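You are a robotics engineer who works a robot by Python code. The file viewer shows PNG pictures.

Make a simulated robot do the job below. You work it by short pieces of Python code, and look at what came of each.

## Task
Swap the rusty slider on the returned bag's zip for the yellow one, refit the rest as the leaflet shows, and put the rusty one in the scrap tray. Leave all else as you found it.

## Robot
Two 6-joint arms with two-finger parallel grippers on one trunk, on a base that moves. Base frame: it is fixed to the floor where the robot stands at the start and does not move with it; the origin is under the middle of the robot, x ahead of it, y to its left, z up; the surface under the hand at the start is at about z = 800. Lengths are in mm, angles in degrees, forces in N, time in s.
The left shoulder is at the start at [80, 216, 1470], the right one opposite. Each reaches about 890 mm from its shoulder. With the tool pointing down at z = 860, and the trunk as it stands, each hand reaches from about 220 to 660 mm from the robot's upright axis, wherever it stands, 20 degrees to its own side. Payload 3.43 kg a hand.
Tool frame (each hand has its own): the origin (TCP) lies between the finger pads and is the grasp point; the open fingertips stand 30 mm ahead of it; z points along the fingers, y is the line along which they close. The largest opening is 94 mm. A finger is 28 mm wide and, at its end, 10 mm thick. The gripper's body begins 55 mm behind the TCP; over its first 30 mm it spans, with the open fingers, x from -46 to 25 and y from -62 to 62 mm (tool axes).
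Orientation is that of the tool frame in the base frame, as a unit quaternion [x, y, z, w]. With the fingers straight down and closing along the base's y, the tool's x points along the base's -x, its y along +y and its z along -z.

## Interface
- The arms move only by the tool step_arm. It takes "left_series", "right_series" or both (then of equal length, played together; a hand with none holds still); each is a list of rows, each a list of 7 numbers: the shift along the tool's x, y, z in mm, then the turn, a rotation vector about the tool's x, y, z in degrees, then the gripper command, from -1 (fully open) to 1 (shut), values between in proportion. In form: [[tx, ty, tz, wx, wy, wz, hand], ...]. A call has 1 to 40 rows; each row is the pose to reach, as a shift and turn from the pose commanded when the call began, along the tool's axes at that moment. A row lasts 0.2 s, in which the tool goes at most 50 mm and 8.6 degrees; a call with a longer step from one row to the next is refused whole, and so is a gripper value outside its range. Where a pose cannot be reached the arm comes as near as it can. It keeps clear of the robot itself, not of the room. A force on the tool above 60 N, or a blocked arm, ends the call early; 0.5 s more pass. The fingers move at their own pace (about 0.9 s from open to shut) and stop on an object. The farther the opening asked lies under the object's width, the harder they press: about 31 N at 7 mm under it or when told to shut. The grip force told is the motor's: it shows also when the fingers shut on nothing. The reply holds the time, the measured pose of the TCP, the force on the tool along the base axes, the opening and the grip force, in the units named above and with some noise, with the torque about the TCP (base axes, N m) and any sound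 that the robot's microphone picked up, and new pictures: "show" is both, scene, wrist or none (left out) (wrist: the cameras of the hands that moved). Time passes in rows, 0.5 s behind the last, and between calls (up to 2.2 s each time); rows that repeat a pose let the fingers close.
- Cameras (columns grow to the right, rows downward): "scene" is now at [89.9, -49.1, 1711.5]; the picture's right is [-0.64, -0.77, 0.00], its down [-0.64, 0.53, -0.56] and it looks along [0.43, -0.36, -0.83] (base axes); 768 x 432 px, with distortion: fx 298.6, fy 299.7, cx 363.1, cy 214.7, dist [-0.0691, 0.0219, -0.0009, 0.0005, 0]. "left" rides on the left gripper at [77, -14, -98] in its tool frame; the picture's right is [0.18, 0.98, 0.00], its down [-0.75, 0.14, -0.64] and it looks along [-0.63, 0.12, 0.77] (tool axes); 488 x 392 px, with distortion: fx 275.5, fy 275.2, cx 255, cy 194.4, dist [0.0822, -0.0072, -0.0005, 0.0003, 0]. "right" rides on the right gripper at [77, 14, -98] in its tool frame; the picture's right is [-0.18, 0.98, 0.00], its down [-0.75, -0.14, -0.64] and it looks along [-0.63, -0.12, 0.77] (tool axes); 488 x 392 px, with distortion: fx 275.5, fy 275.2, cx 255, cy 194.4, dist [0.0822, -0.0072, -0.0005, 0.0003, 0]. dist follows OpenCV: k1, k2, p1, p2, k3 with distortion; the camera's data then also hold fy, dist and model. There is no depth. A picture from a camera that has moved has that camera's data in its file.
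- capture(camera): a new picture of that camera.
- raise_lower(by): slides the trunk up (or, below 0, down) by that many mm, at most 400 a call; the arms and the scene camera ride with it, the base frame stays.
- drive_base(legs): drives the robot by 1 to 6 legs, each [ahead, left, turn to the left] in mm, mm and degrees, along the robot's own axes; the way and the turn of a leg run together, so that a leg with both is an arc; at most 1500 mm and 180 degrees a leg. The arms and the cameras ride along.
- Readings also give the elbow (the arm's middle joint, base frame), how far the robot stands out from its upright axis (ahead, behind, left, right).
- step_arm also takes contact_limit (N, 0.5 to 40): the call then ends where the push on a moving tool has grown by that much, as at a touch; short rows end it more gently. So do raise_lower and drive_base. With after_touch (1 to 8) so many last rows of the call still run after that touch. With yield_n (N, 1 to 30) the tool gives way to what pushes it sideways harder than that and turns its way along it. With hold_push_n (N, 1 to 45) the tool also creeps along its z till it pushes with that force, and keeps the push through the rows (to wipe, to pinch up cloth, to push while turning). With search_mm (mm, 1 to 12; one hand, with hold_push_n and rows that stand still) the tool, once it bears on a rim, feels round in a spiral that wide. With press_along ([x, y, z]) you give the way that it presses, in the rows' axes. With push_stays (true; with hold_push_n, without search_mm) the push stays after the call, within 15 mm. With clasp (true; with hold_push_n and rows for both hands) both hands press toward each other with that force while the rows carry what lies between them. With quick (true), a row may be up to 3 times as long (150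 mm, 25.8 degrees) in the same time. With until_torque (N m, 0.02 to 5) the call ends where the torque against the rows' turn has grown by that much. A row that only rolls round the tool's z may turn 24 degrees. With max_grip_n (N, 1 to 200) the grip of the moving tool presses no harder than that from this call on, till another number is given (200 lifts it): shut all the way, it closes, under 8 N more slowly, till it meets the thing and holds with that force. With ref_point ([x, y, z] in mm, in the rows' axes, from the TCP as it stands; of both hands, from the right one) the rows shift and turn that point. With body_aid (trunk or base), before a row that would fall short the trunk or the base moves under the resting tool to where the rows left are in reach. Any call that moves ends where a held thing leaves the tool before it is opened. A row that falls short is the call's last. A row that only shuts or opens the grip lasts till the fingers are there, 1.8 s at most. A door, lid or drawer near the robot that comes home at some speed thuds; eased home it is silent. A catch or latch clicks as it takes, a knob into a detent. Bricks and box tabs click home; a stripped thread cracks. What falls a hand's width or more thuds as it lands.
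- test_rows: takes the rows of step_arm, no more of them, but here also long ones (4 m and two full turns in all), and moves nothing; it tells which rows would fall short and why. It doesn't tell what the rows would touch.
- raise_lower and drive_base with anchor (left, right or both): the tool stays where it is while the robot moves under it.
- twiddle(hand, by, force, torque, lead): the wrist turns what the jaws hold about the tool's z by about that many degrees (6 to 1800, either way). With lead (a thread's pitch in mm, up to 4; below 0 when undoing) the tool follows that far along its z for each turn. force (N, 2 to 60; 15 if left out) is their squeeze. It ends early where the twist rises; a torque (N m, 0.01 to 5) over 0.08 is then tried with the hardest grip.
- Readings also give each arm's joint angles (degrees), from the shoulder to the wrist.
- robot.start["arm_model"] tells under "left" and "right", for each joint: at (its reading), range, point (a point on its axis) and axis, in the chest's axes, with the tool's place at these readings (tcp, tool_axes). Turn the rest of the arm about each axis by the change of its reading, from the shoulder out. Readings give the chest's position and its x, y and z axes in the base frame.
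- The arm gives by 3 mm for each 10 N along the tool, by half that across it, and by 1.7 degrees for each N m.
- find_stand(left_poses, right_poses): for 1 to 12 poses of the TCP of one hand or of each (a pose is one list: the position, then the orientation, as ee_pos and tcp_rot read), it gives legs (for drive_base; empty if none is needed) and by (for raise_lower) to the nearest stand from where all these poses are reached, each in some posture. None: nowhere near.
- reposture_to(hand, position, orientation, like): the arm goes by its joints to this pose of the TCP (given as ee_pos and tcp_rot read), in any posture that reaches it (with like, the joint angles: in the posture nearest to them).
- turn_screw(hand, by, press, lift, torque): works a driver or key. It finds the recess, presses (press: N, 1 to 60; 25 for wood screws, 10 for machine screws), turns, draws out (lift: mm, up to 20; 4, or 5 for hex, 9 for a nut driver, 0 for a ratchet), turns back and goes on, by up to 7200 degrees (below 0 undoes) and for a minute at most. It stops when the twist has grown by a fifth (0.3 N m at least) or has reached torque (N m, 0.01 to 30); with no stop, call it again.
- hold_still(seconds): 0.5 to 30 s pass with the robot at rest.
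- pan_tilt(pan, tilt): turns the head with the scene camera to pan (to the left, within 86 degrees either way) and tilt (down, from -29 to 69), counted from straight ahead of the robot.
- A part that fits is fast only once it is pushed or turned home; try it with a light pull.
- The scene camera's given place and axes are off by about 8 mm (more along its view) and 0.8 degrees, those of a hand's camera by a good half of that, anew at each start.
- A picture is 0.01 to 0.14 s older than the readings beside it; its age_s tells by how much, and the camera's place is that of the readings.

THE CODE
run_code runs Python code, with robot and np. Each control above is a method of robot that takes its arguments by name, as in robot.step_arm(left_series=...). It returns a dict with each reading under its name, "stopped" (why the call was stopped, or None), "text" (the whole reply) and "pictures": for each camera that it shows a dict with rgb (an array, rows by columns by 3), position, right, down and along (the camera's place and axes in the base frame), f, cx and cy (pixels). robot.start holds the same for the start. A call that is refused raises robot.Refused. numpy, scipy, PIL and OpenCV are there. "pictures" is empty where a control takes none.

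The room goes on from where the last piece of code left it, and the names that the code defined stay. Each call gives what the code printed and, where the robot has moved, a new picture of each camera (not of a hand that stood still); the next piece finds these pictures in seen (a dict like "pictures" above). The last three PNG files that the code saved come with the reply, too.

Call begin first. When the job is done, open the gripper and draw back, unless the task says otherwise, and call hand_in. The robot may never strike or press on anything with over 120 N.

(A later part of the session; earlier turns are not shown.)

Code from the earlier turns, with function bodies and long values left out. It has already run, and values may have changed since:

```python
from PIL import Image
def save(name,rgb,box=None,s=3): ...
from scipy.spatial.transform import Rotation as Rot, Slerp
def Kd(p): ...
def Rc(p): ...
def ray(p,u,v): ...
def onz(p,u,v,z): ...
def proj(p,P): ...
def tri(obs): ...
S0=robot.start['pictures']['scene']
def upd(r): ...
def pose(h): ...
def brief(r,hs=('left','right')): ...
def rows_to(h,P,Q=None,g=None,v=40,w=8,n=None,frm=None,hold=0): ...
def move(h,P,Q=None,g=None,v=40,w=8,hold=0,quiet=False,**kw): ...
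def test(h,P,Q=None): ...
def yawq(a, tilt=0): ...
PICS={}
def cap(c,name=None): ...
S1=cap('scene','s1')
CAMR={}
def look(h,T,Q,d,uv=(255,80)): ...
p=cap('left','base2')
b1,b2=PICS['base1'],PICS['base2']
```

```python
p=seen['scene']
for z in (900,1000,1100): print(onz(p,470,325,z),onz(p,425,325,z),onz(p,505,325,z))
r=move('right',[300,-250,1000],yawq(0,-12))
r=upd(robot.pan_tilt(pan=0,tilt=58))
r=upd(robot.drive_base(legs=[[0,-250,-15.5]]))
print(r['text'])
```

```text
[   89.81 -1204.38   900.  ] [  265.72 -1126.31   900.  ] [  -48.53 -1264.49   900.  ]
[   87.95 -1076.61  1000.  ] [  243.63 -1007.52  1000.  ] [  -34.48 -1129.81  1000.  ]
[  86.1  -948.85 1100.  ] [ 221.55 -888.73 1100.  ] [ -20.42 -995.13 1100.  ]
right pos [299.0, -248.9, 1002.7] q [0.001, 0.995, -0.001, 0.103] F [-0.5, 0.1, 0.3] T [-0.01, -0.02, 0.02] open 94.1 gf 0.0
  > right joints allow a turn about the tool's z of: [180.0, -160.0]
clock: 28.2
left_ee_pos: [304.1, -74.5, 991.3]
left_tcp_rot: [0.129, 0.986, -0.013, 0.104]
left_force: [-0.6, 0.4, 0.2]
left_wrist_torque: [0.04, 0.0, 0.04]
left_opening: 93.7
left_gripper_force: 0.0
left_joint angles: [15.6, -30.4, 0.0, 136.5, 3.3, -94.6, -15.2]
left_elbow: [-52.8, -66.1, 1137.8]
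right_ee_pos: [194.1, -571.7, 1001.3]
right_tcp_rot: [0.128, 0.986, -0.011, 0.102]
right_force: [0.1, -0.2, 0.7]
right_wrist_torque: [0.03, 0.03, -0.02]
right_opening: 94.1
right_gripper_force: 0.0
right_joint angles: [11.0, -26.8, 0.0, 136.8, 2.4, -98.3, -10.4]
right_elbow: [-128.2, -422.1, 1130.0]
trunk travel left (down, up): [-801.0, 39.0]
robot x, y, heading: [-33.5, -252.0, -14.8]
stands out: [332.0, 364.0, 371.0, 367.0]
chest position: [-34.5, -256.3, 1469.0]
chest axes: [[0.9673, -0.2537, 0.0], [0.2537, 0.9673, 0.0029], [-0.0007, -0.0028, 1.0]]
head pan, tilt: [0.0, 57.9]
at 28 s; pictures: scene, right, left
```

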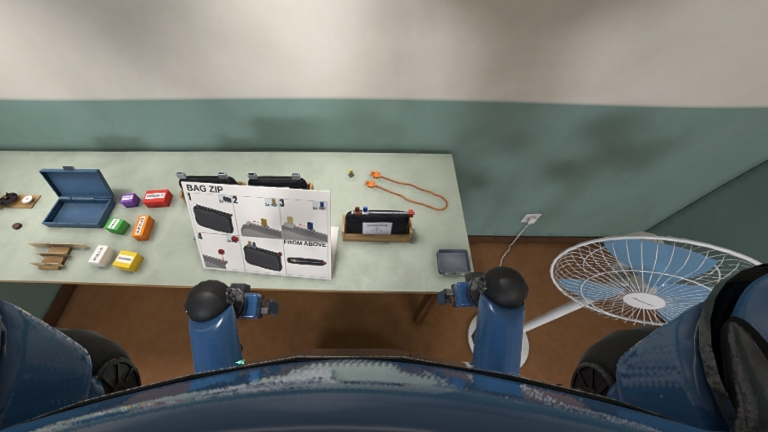

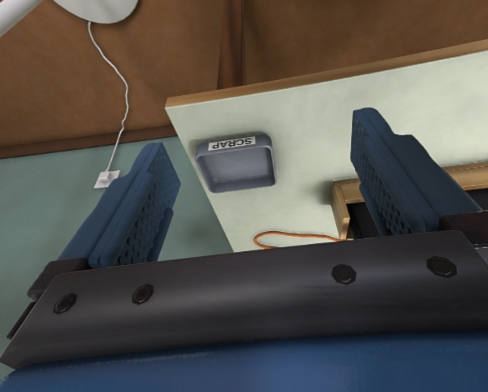

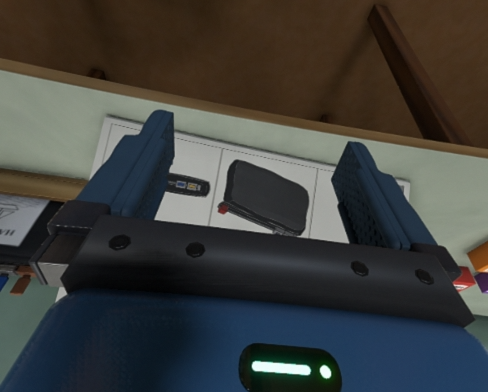

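```python
r=upd(robot.drive_base(legs=[[115,0,0]]))
brief(r); print(r['robot x, y, heading'])
S2=cap('scene','s2'); save('a.png',S2['rgb'],(300,120,500,260),6)
```

```text
left pos [417.8, -102.0, 990.3] q [0.129, 0.986, -0.014, 0.102] F [0.2, -0.7, -0.7] T [-0.03, 0.0, -0.01] open 93.7 gf 0.0
right pos [308.3, -598.5, 1002.3] q [0.129, 0.986, -0.013, 0.102] F [-0.6, 0.7, 1.3] T [0.01, 0.05, 0.0] open 94.1 gf 0.1
[83.0, -278.8, -14.6]
at 30 s; pictures: scene, right, left, a.png
```

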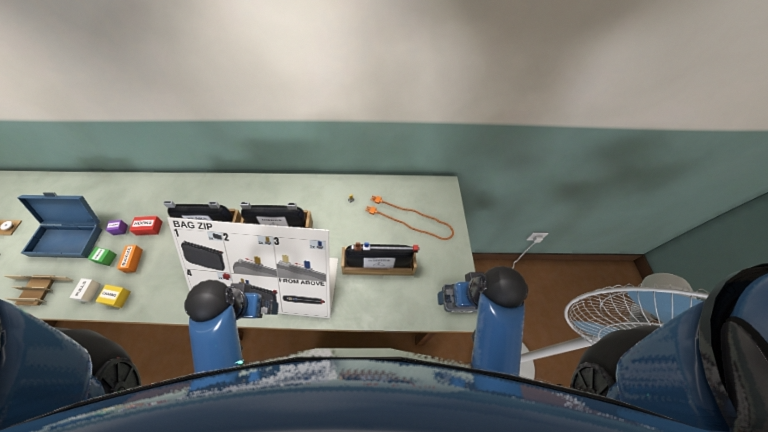

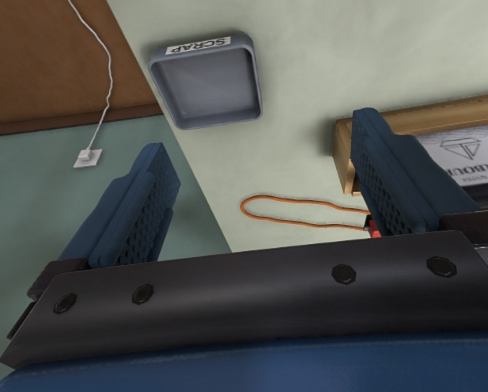

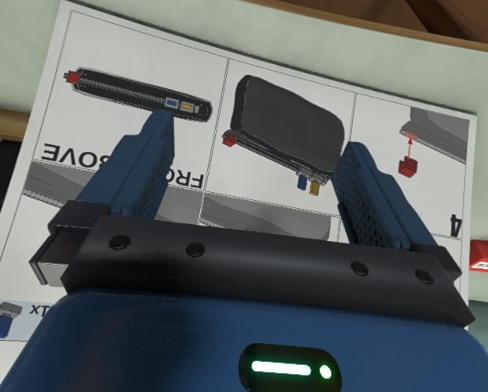

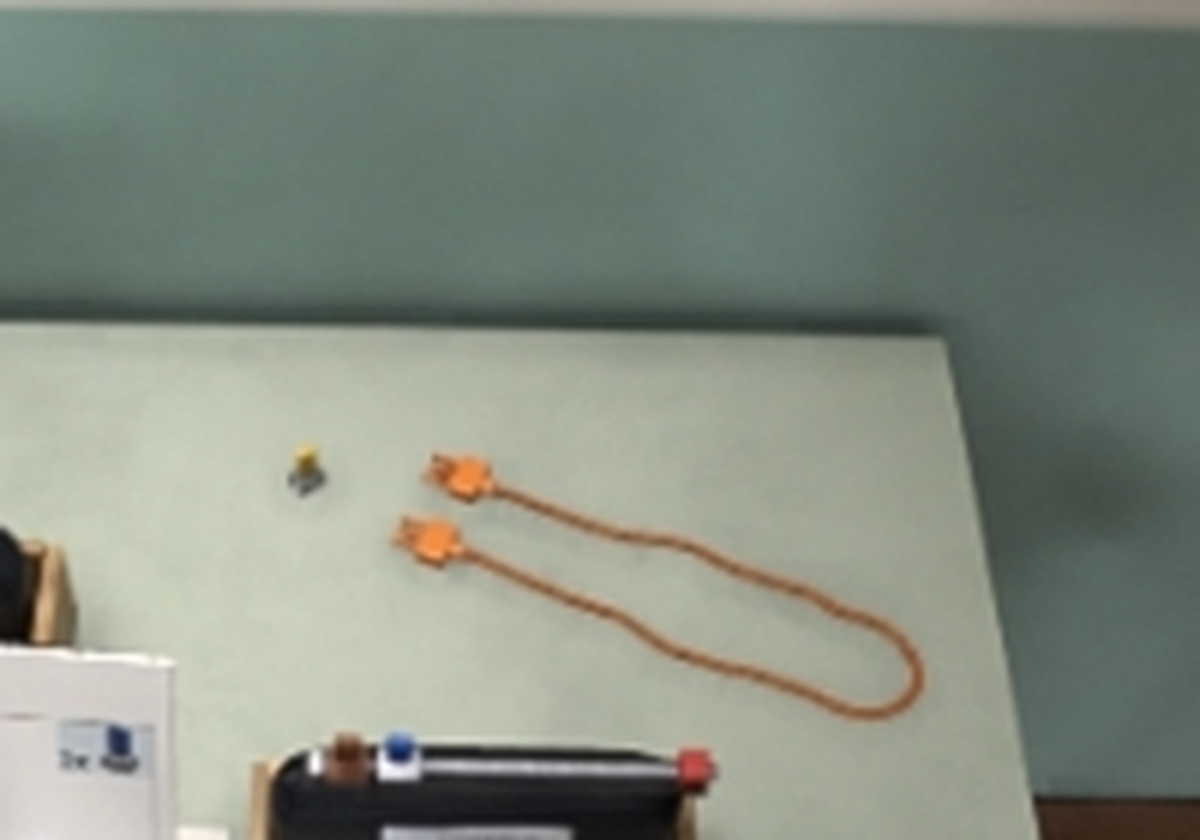

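```python
lb,lc=PICS['leaf_b'],PICS['leaf_c']
def inv(x,y): return (487.5-(x+.5)/3, 229.5-(y+.5)/3)
print('rusty tab top',tri([(lb,*inv(1203,420)),(lc,*inv(1263,121)),(S2,357.7,243.5)]))
print('blue tab top',tri([(lb,*inv(1285,431)),(lc,*inv(1337,127)),(S2,366.3,243.3)]))
print('red',tri([(S2,415.5,247.5),(S0,400.5,184.5),(S1,492.6,218.7)]))
print('yellow',tri([(S2,350.7,200),(S0,323,177.5),(S1,416,184.5)]), onz(S2,350.7,200,805))
```

```text
rusty tab top (array([ 544.29, -391.23,  961.  ]), [2.84, 2.28, 4.36])
blue tab top (array([ 538.15, -414.28,  961.62]), [2.98, 2.15, 4.54])
red (array([ 496.83, -540.98,  959.53]), [0.83, 2.54, 2.47])
yellow (array([ 794.33, -422.1 ,  819.36]), [0.98, 2.35, 2.46]) [ 802.99 -423.89  805.  ]
at 30 s; pictures: none, as the robot has not moved
```

```python
r=upd(robot.raise_lower(by=35)); brief(r)
Q=yawq(-16,-35)
T=np.array([497,-541,945.]); P=look('right',T,Q,185,(255,90)); print(P, P+Q.apply([0,0,30])); test('right',P,Q)
```

```text
left pos [417.7, -102.1, 1024.1] q [0.129, 0.986, -0.014, 0.103] F [0.0, -0.2, -0.3] T [-0.03, 0.01, 0.02] open 93.7 gf 0.2
right pos [305.5, -598.8, 1038.2] q [0.129, 0.986, -0.013, 0.102] F [0.0, 0.6, 0.0] T [-0.01, 0.02, 0.0] open 94.1 gf 0.1
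[ 467.41 -538.68 1020.31] [ 483.95 -543.42  995.73]
every row is in reach
at 31 s; pictures: scene, right, left
```

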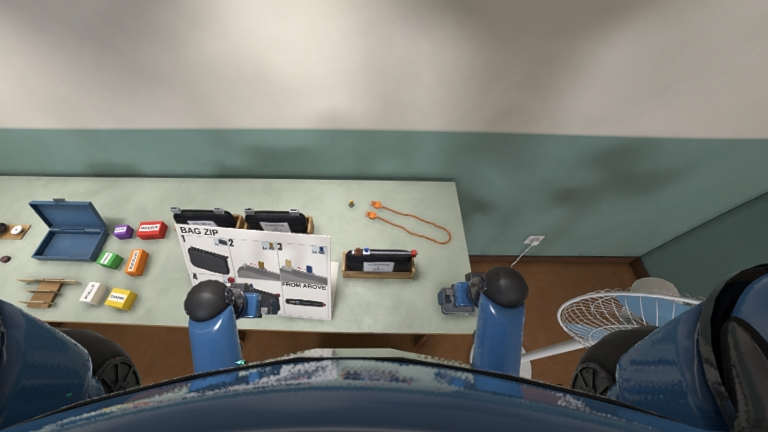

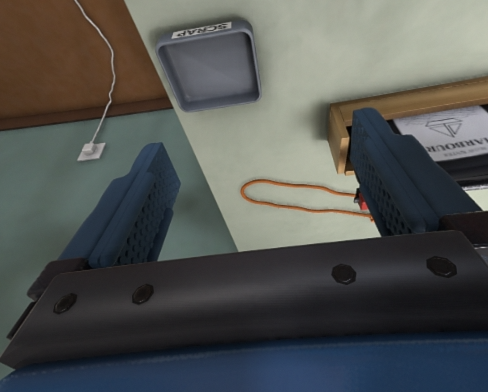

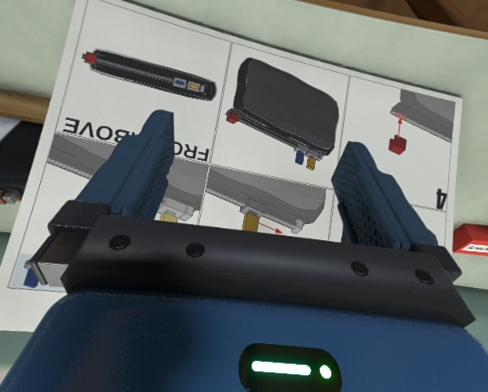

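```python
def shot(h,name,fn='a.png',box=(100,0,400,230),s=4,flip=True):
    p=cap(h,name); im=p['rgb'][box[1]:box[3],box[0]:box[2]]
    if flip: im=im[::-1,::-1]
    save(fn,im,None,s); VIEW[fn]=(name,box,s,flip); return p
VIEW={}
def px(fn,x,y):
    name,box,s,flip=VIEW[fn]
    if flip: return PICS[name],box[2]-.5-(x+.5)/s, box[3]-.5-(y+.5)/s
    return PICS[name],box[0]-.5+(x+.5)/s, box[1]-.5+(y+.5)/s
r=move('right',P,Q,hold=2,v=30)
shot('right','red1','a.png')
T=np.array([541,-403,945.]); P=look('right',T,Q,185,(255,90))
r=move('right',P,Q,hold=2,v=30)
shot('right','sl1','b.png');
```

```text
right pos [468.5, -537.8, 1018.6] q [0.132, 0.944, -0.042, 0.299] F [0.6, 0.5, -0.7] T [0.04, -0.01, 0.01] open 94.1 gf 0.0
  > right joints allow a turn about the tool's z of: [150.0, -190.0]
right pos [511.6, -404.0, 1022.6] q [0.133, 0.944, -0.042, 0.298] F [0.4, 0.4, -0.9] T [0.0, -0.01, 0.02] open 94.1 gf 0.1
  > right joints allow a turn about the tool's z of: [130.0, -210.0]
at 35 s; pictures: scene, right, a.png, b.png
```

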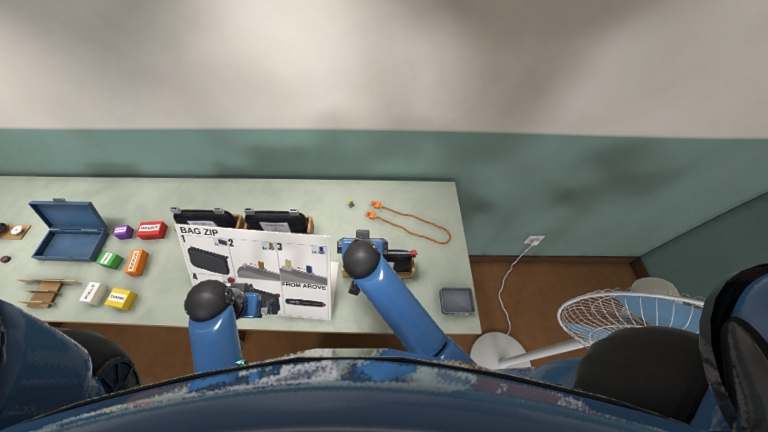

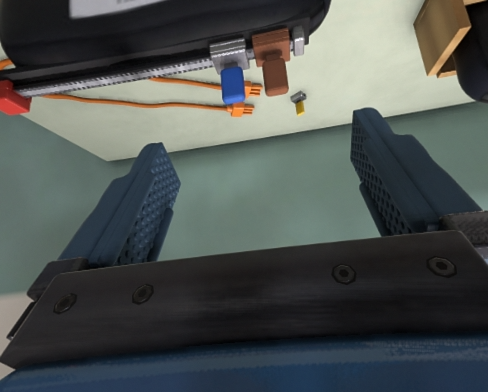

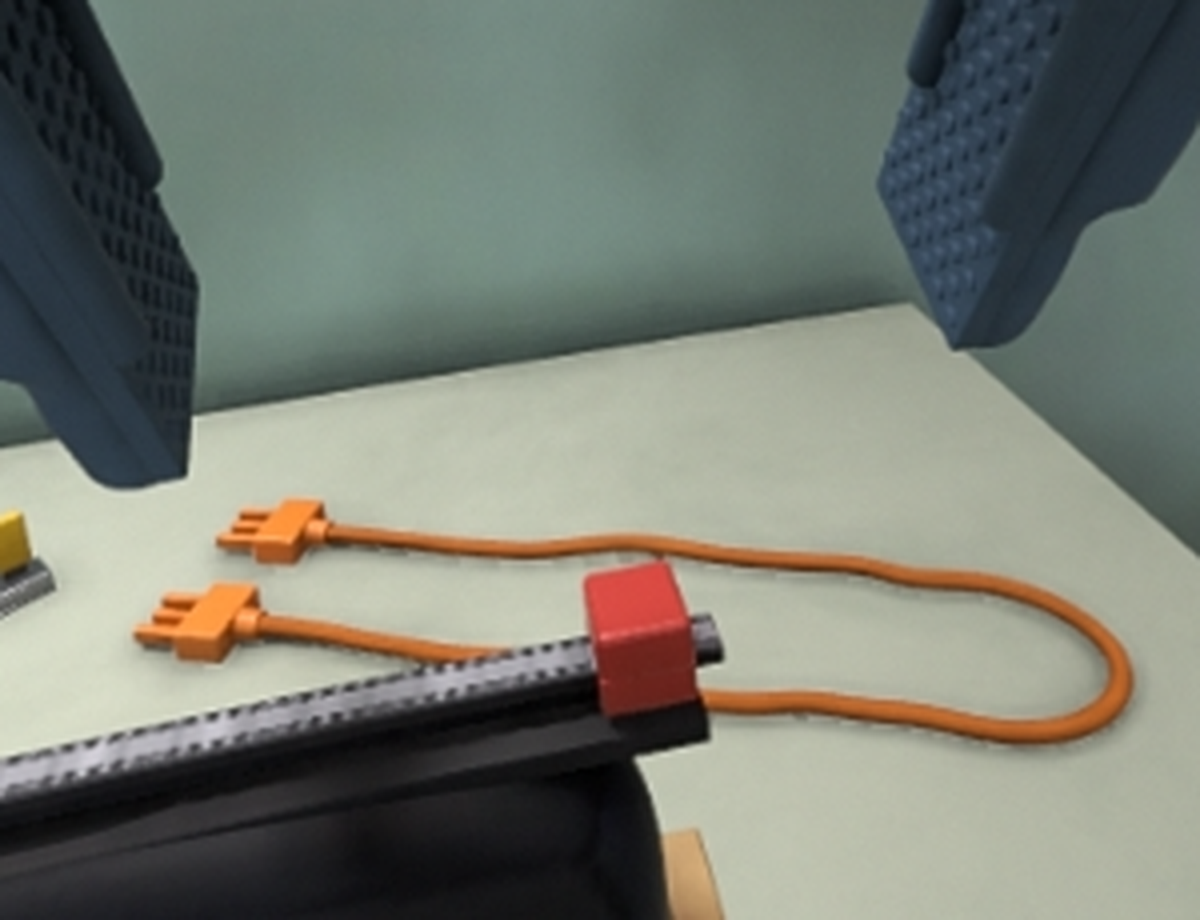

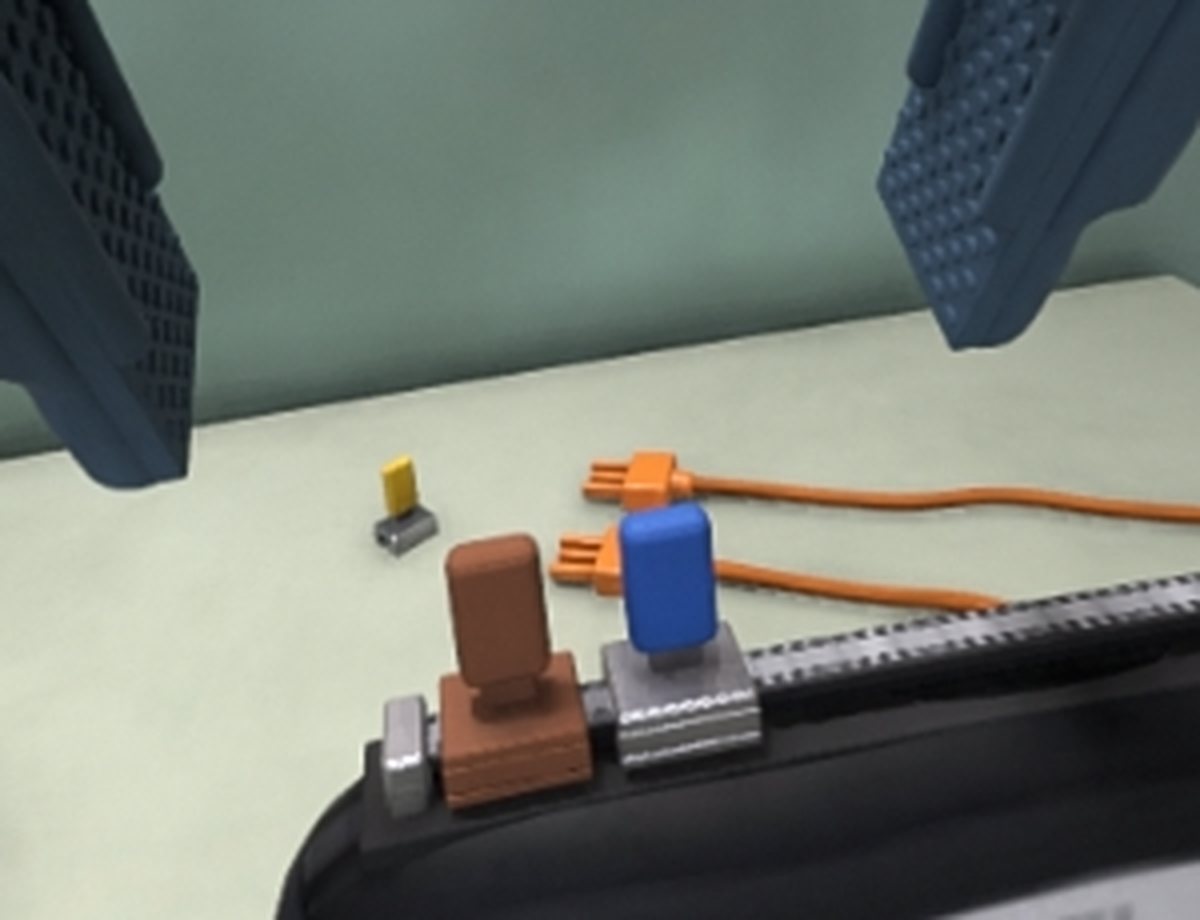

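```python
N=np.array([.9613,-.2756,0]);L=np.array([.2756,.9613,0]);Z=np.array([0,0,1.])
def nl(P): P=np.asarray(P); return np.array([P@N,P@L,P[2]])
def W(a,b,c): return a*N+b*L+c*Z
print(nl([497,-541,945]),nl([544,-391,961]))
print('leaflet TR',nl(tri([(S2,330,228.5),(S0,333.5,187.5),(S1,426,198)])[0]))
r=move('right',W(600,-400,1040),yawq(-16,-10),v=30)
Q=yawq(74,0)
P=W(628,-395,1030)
test('right',P,Q)
r=move('right',P,Q,hold=2)
shot('right','red2','a.png');
```

```text
[ 626.87 -383.09  945.  ] [ 630.71 -225.94  961.  ]
leaflet TR [ 621.69 -156.56 1062.79]
right pos [467.4, -548.5, 1041.3] q [0.136, 0.987, -0.009, 0.086] F [-1.2, -0.8, -0.4] T [-0.01, -0.02, -0.01] open 94.1 gf 0.0
  > right joints allow a turn about the tool's z of: [160.0, -180.0]
every row is in reach
right pos [494.2, -551.5, 1027.3] q [-0.602, 0.799, -0.001, -0.003] F [-0.8, 0.7, 0.2] T [-0.03, 0.04, 0.01] open 94.1 gf 0.0
  > right joints allow a turn about the tool's z of: [250.0, -90.0]
at 39 s; pictures: scene, right, a.png
```

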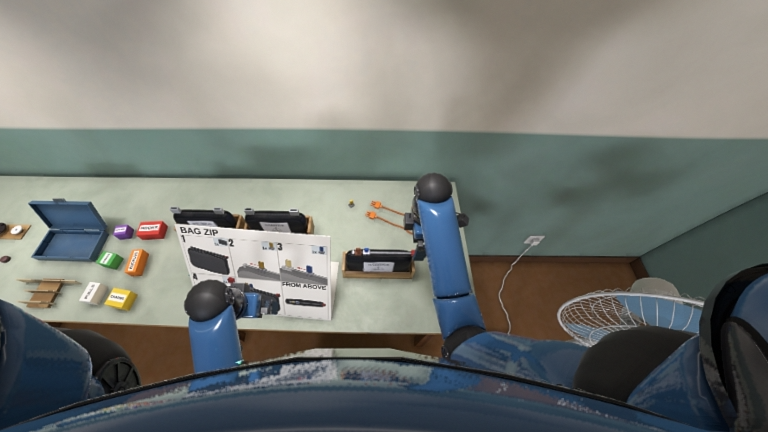

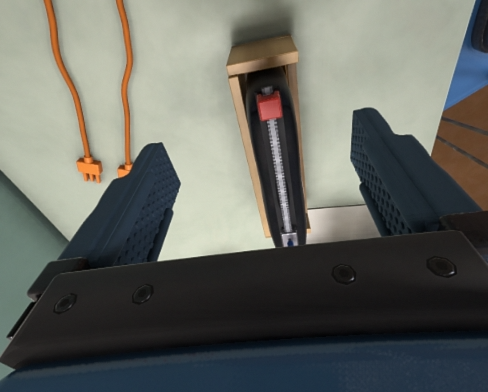

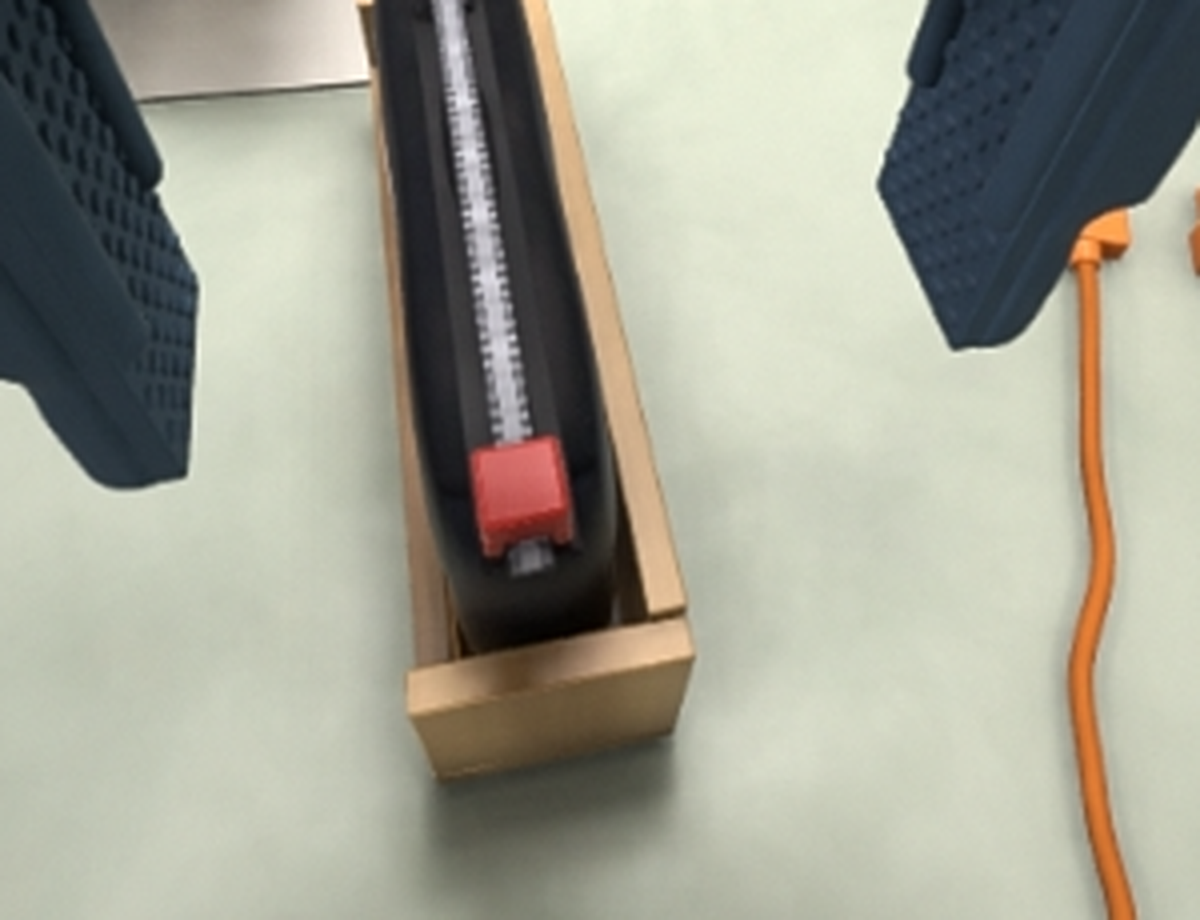

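```python
print(nl(tri([px('a.png',520,480),(PICS['red1'],399.5-(636.5)/4,229.5-(600.5)/4)])[0]))
Q=yawq(74,-40); T=W(627,-390,938); P=look('right',T,Q,160,(255,120)); print(nl(P),nl(P+Q.apply([0,0,30])))
test('right',P,Q)
```

```text
[ 615.   -394.81  944.54]
[ 631.74 -411.46  983.8 ] [ 631.74 -392.18  960.82]
every row is in reach
at 39 s; pictures: scene
```

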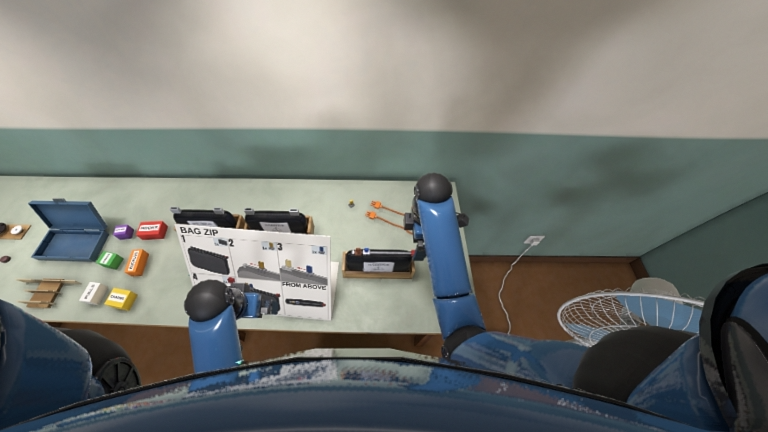

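```python
Q=yawq(74,-40); T=W(615,-402,932); P=look('right',T,Q,150,(255,130)); print(nl(P),nl(P+Q.apply([0,0,30])))
r=move('right',P+W(0,-10,40),Q,v=30)
r=move('right',P,Q,hold=2,v=15,contact_limit=5)
shot('right','red3','a.png',box=(180,60,340,200),s=7);
```

```text
[ 619.65 -416.53  968.86] [ 619.65 -397.24  945.88]
right pos [477.4, -580.0, 1009.6] q [-0.565, 0.751, 0.205, 0.276] F [-0.4, -0.1, 0.2] T [0.02, -0.01, -0.01] open 94.1 gf 0.2
  > right joints allow a turn about the tool's z of: [260.0, -70.0]
right pos [479.9, -572.3, 968.6] q [-0.564, 0.751, 0.207, 0.273] F [-0.7, -0.5, -0.4] T [0.0, 0.04, -0.02] open 94.1 gf 0.0
  > right joints allow a turn about the tool's z of: [270.0, -70.0]
at 43 s; pictures: scene, right, a.png
```

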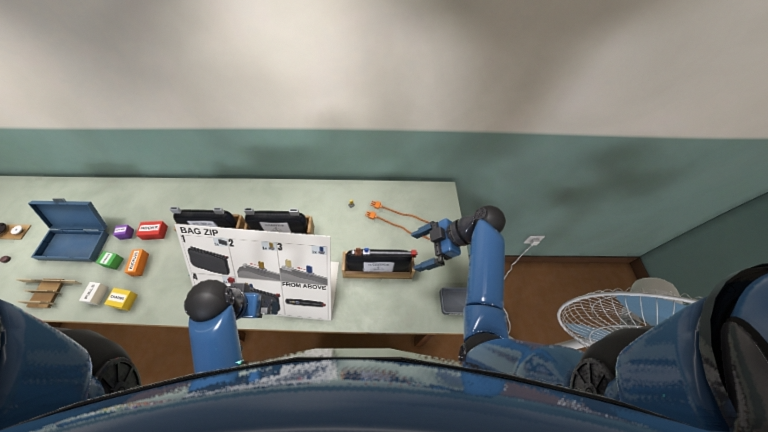

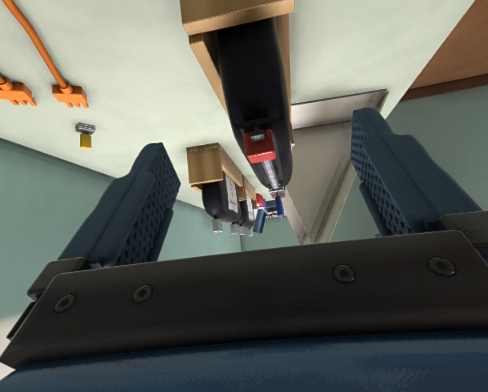

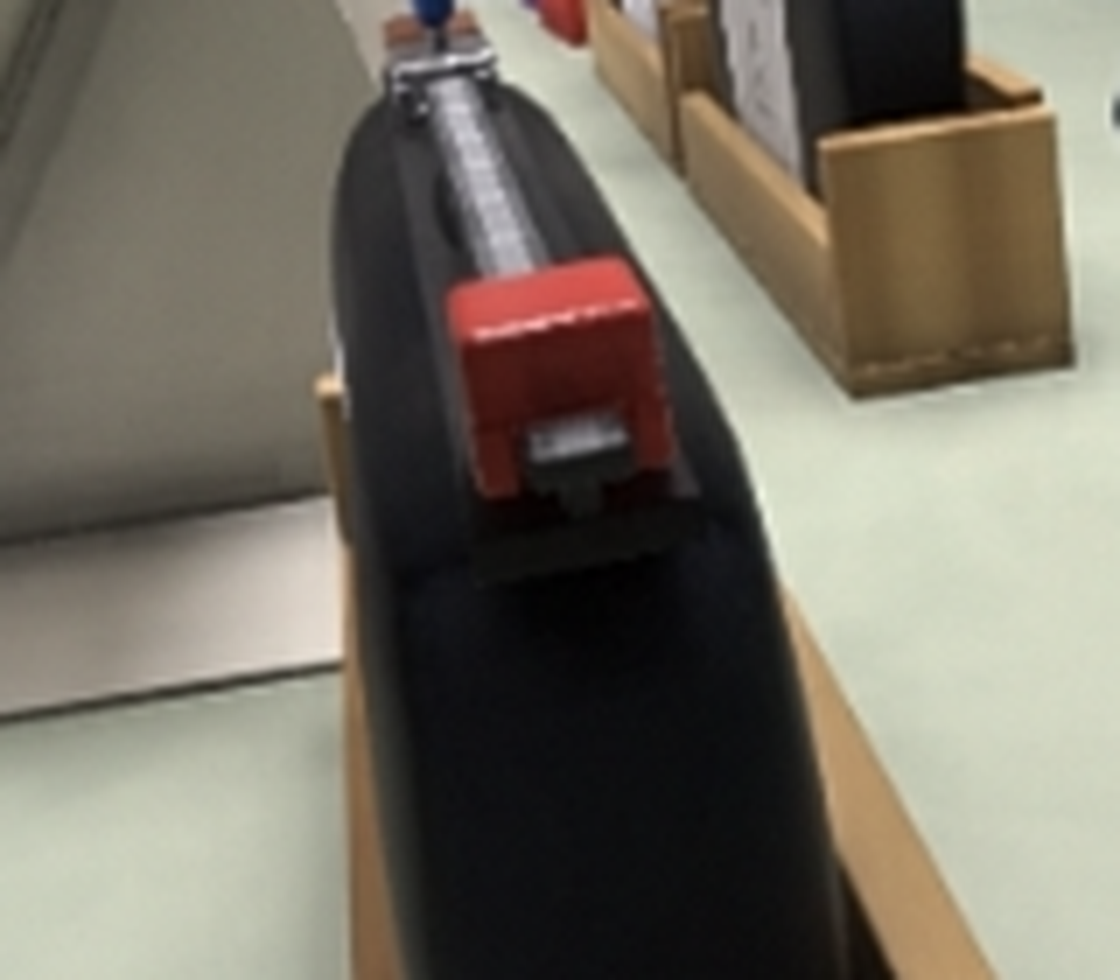

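```python
def cap(c,name=None):
    r=robot.capture(camera=c); p=r['pictures'][c]
    if c+'_ee_pos' in r: upd(r)
    if c!='scene':
        p['tp'],p['tR']=pose(c); p['hand']=c
    if name: PICS[name]=p
    return p
def mount(p): return p['tR'].inv().apply(np.array(p['position'])-p['tp']), Rot.from_matrix(p['tR'].inv().as_matrix()@Rc(p)@CAMR[p['hand']].T).as_rotvec(degrees=True)
print(robot.capture(camera='right').keys())
print(mount(cap('right','red3b')))
r=move('right',W(615,-405,1020),yawq(74,-10),v=30)
r=move('right',W(615,-390,1020),yawq(-16,0),v=30,hold=2)
shot('right','red4','a.png',box=(180,30,340,170),s=7); print(mount(PICS['red4']))
r=move('right',W(615,-390,1000),yawq(-106,0),v=30,hold=2)
shot('right','red5','b.png',box=(180,30,340,170),s=7); print(mount(PICS['red5']))
```

```text
dict_keys(['stopped', 'text', 'taken', 'pictures'])
(array([ 78.56,  14.99, -97.16]), array([-0.18, -0.02,  0.05]))
right pos [480.7, -555.9, 1020.6] q [-0.599, 0.796, 0.051, 0.07] F [-0.2, -0.5, 0.6] T [0.0, 0.02, 0.0] open 94.1 gf 0.1
  > right joints allow a turn about the tool's z of: [250.0, -90.0]
right pos [483.8, -547.7, 1018.2] q [0.137, 0.991, -0.002, -0.002] F [0.2, 0.2, 0.4] T [-0.01, 0.0, 0.0] open 94.1 gf 0.1
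  > right joints allow a turn about the tool's z of: [160.0, -180.0]
(array([ 78.18,  13.67, -96.3 ]), array([-0.03, -0.18, -0.  ]))
right pos [484.0, -543.6, 998.5] q [0.8, 0.6, -0.002, 0.0] F [0.2, 0.3, 0.1] T [0.03, -0.01, 0.02] open 94.1 gf 0.1
  > right joints allow a turn about the tool's z of: [70.0, -270.0]
(array([ 76.05,  12.29, -96.17]), array([ 0.03,  0.1 , -0.01]))
at 50 s; pictures: scene, right, a.png, b.png
```

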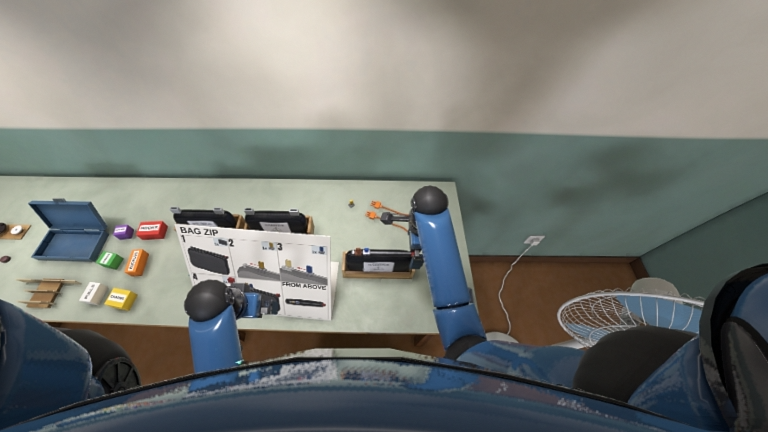

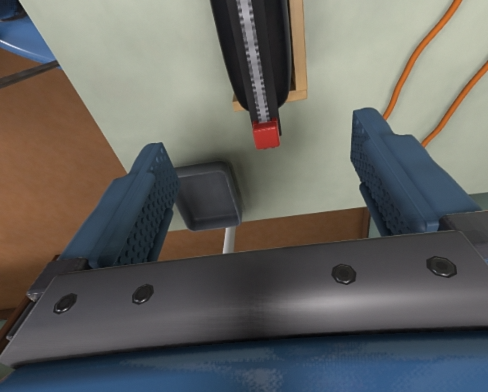

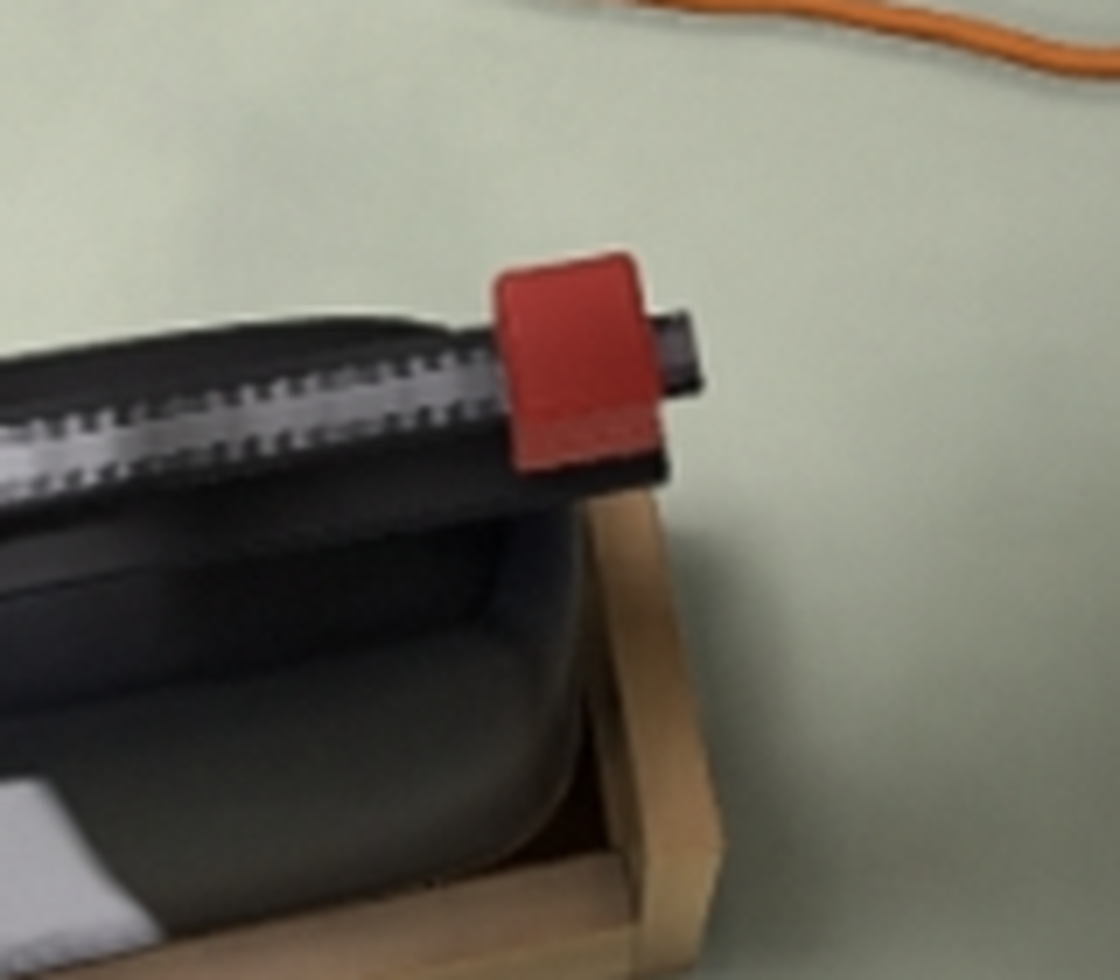

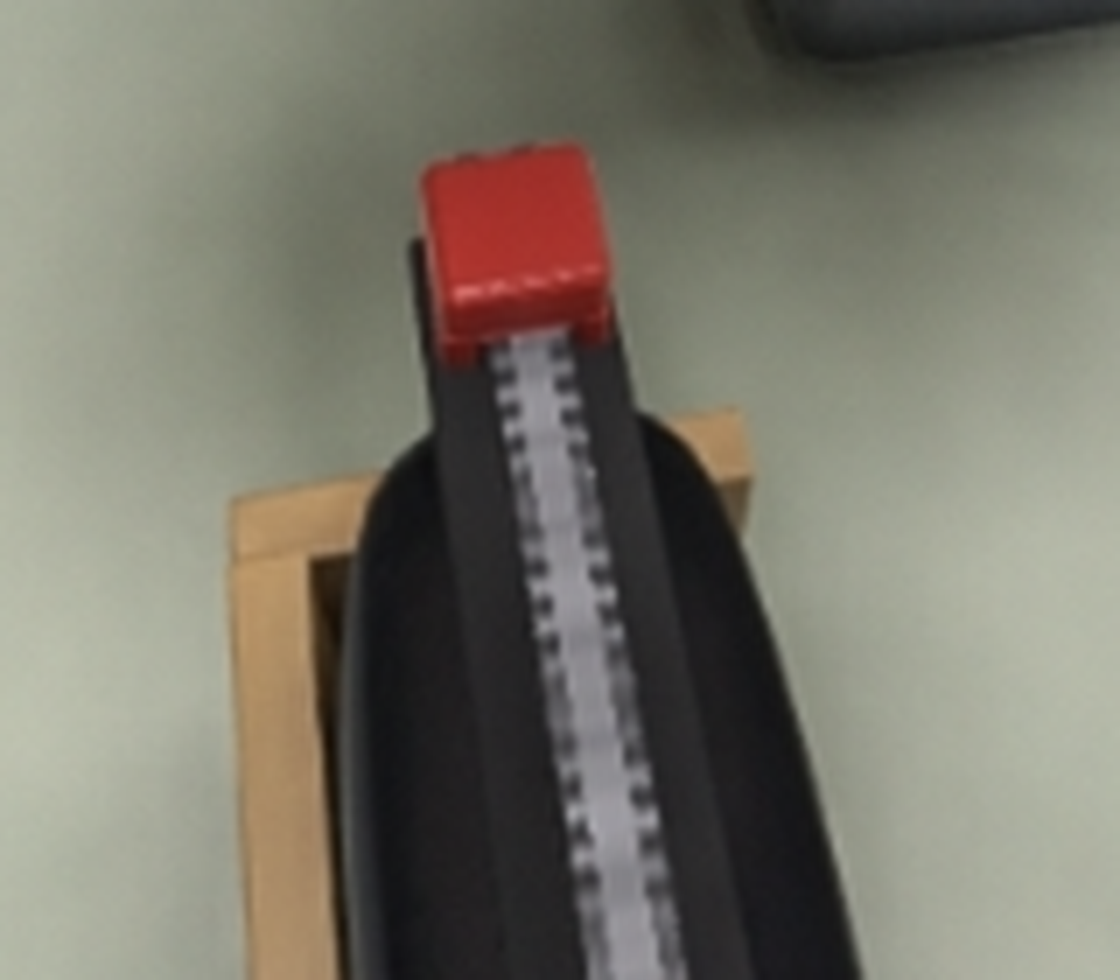

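```python
for i in range(5):
    r=upd(robot.hold_still(seconds=0.5)); p=cap('right')
    print(r['right_ee_pos'],r['right_tcp_rot'],p['position'],p['along'],r['right_joint angles'])
def fx(name,box,s,x,y): return PICS[name],box[2]-.5-(x+.5)/s, box[3]-.5-(y+.5)/s
B0=(100,0,400,230)
obs=[fx('red1',B0,4,637,599),fx('red2',B0,4,521,480),fx('red3',(180,60,340,200),7,548,297),fx('red4',(180,30,340,170),7,574,335),fx('red5',(180,30,340,170),7,516,218)]
X,res=tri(obs); print(nl(X),res)
```

```text
[483.8, -543.6, 998.5] [0.799, 0.601, -0.002, -0.001] [ 517.1 -473.7 1094.4] [-0.29 -0.57 -0.77] [-9.7, 5.0, 0.0, 102.2, 0.0, -107.3, 101.2]
[483.8, -543.6, 998.5] [0.799, 0.601, -0.002, -0.001] [ 517.  -473.7 1094.4] [-0.29 -0.57 -0.77] [-9.7, 5.0, 0.0, 102.2, 0.0, -107.3, 101.2]
[483.8, -543.6, 998.5] [0.799, 0.601, -0.001, 0.0] [ 517.1 -473.7 1094.5] [-0.29 -0.57 -0.77] [-9.7, 5.0, 0.0, 102.2, 0.0, -107.3, 101.2]
[483.8, -543.6, 998.5] [0.799, 0.601, -0.001, 0.0] [ 517.1 -473.7 1094.5] [-0.29 -0.57 -0.77] [-9.7, 5.0, 0.0, 102.2, 0.0, -107.3, 101.2]
[483.8, -543.6, 998.5] [0.799, 0.601, -0.001, 0.0] [ 517.1 -473.7 1094.5] [-0.29 -0.57 -0.77] [-9.7, 5.0, 0.0, 102.2, 0.0, -107.3, 101.2]
[ 616.46 -394.13  944.04] [0.79, 2.92, 1.0, 1.23, 2.02]
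at 53 s; pictures: scene
```

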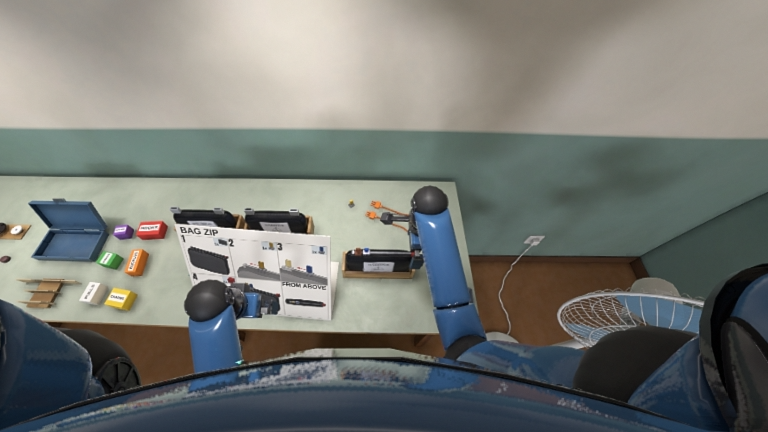

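```python
from PIL import ImageDraw
def grid(p,box,s,fn,step=10,marks=None,gamma=1.0):
    a=p['rgb'][box[1]:box[3],box[0]:box[2]].astype(float)
    a=(255*(a/255)**gamma).astype(np.uint8)
    im=Image.fromarray(a).resize((a.shape[1]*s,a.shape[0]*s),Image.BICUBIC); d=ImageDraw.Draw(im)
    for u in range((box[0]//step+1)*step,box[2],step):
        x=(u-box[0]+.5)*s; d.line([x,0,x,8],fill='red'); d.text((x+2,8),str(u),fill='red')
    for v in range((box[1]//step+1)*step,box[3],step):
        y=(v-box[1]+.5)*s; d.line([0,y,8,y],fill='red'); d.text((10,y-5),str(v),fill='red')
    if marks is not None:
        for u,v in marks:
            x=(u-box[0]+.5)*s;y=(v-box[1]+.5)*s; d.ellipse([x-2.5,y-2.5,x+2.5,y+2.5],outline=(0,255,0))
    if fn: im.save(fn); VIEW[fn]=(None,box,s,False)
    return im
grid(PICS['red4'],(130,95,390,200),5,'a.png')
grid(PICS['red4'],(0,0,488,250),3,'b.png',step=20)
grid(PICS['red2'],(0,0,488,250),3,'c.png',step=20);
```

```text
at 53 s; pictures: a.png, b.png, c.png
```

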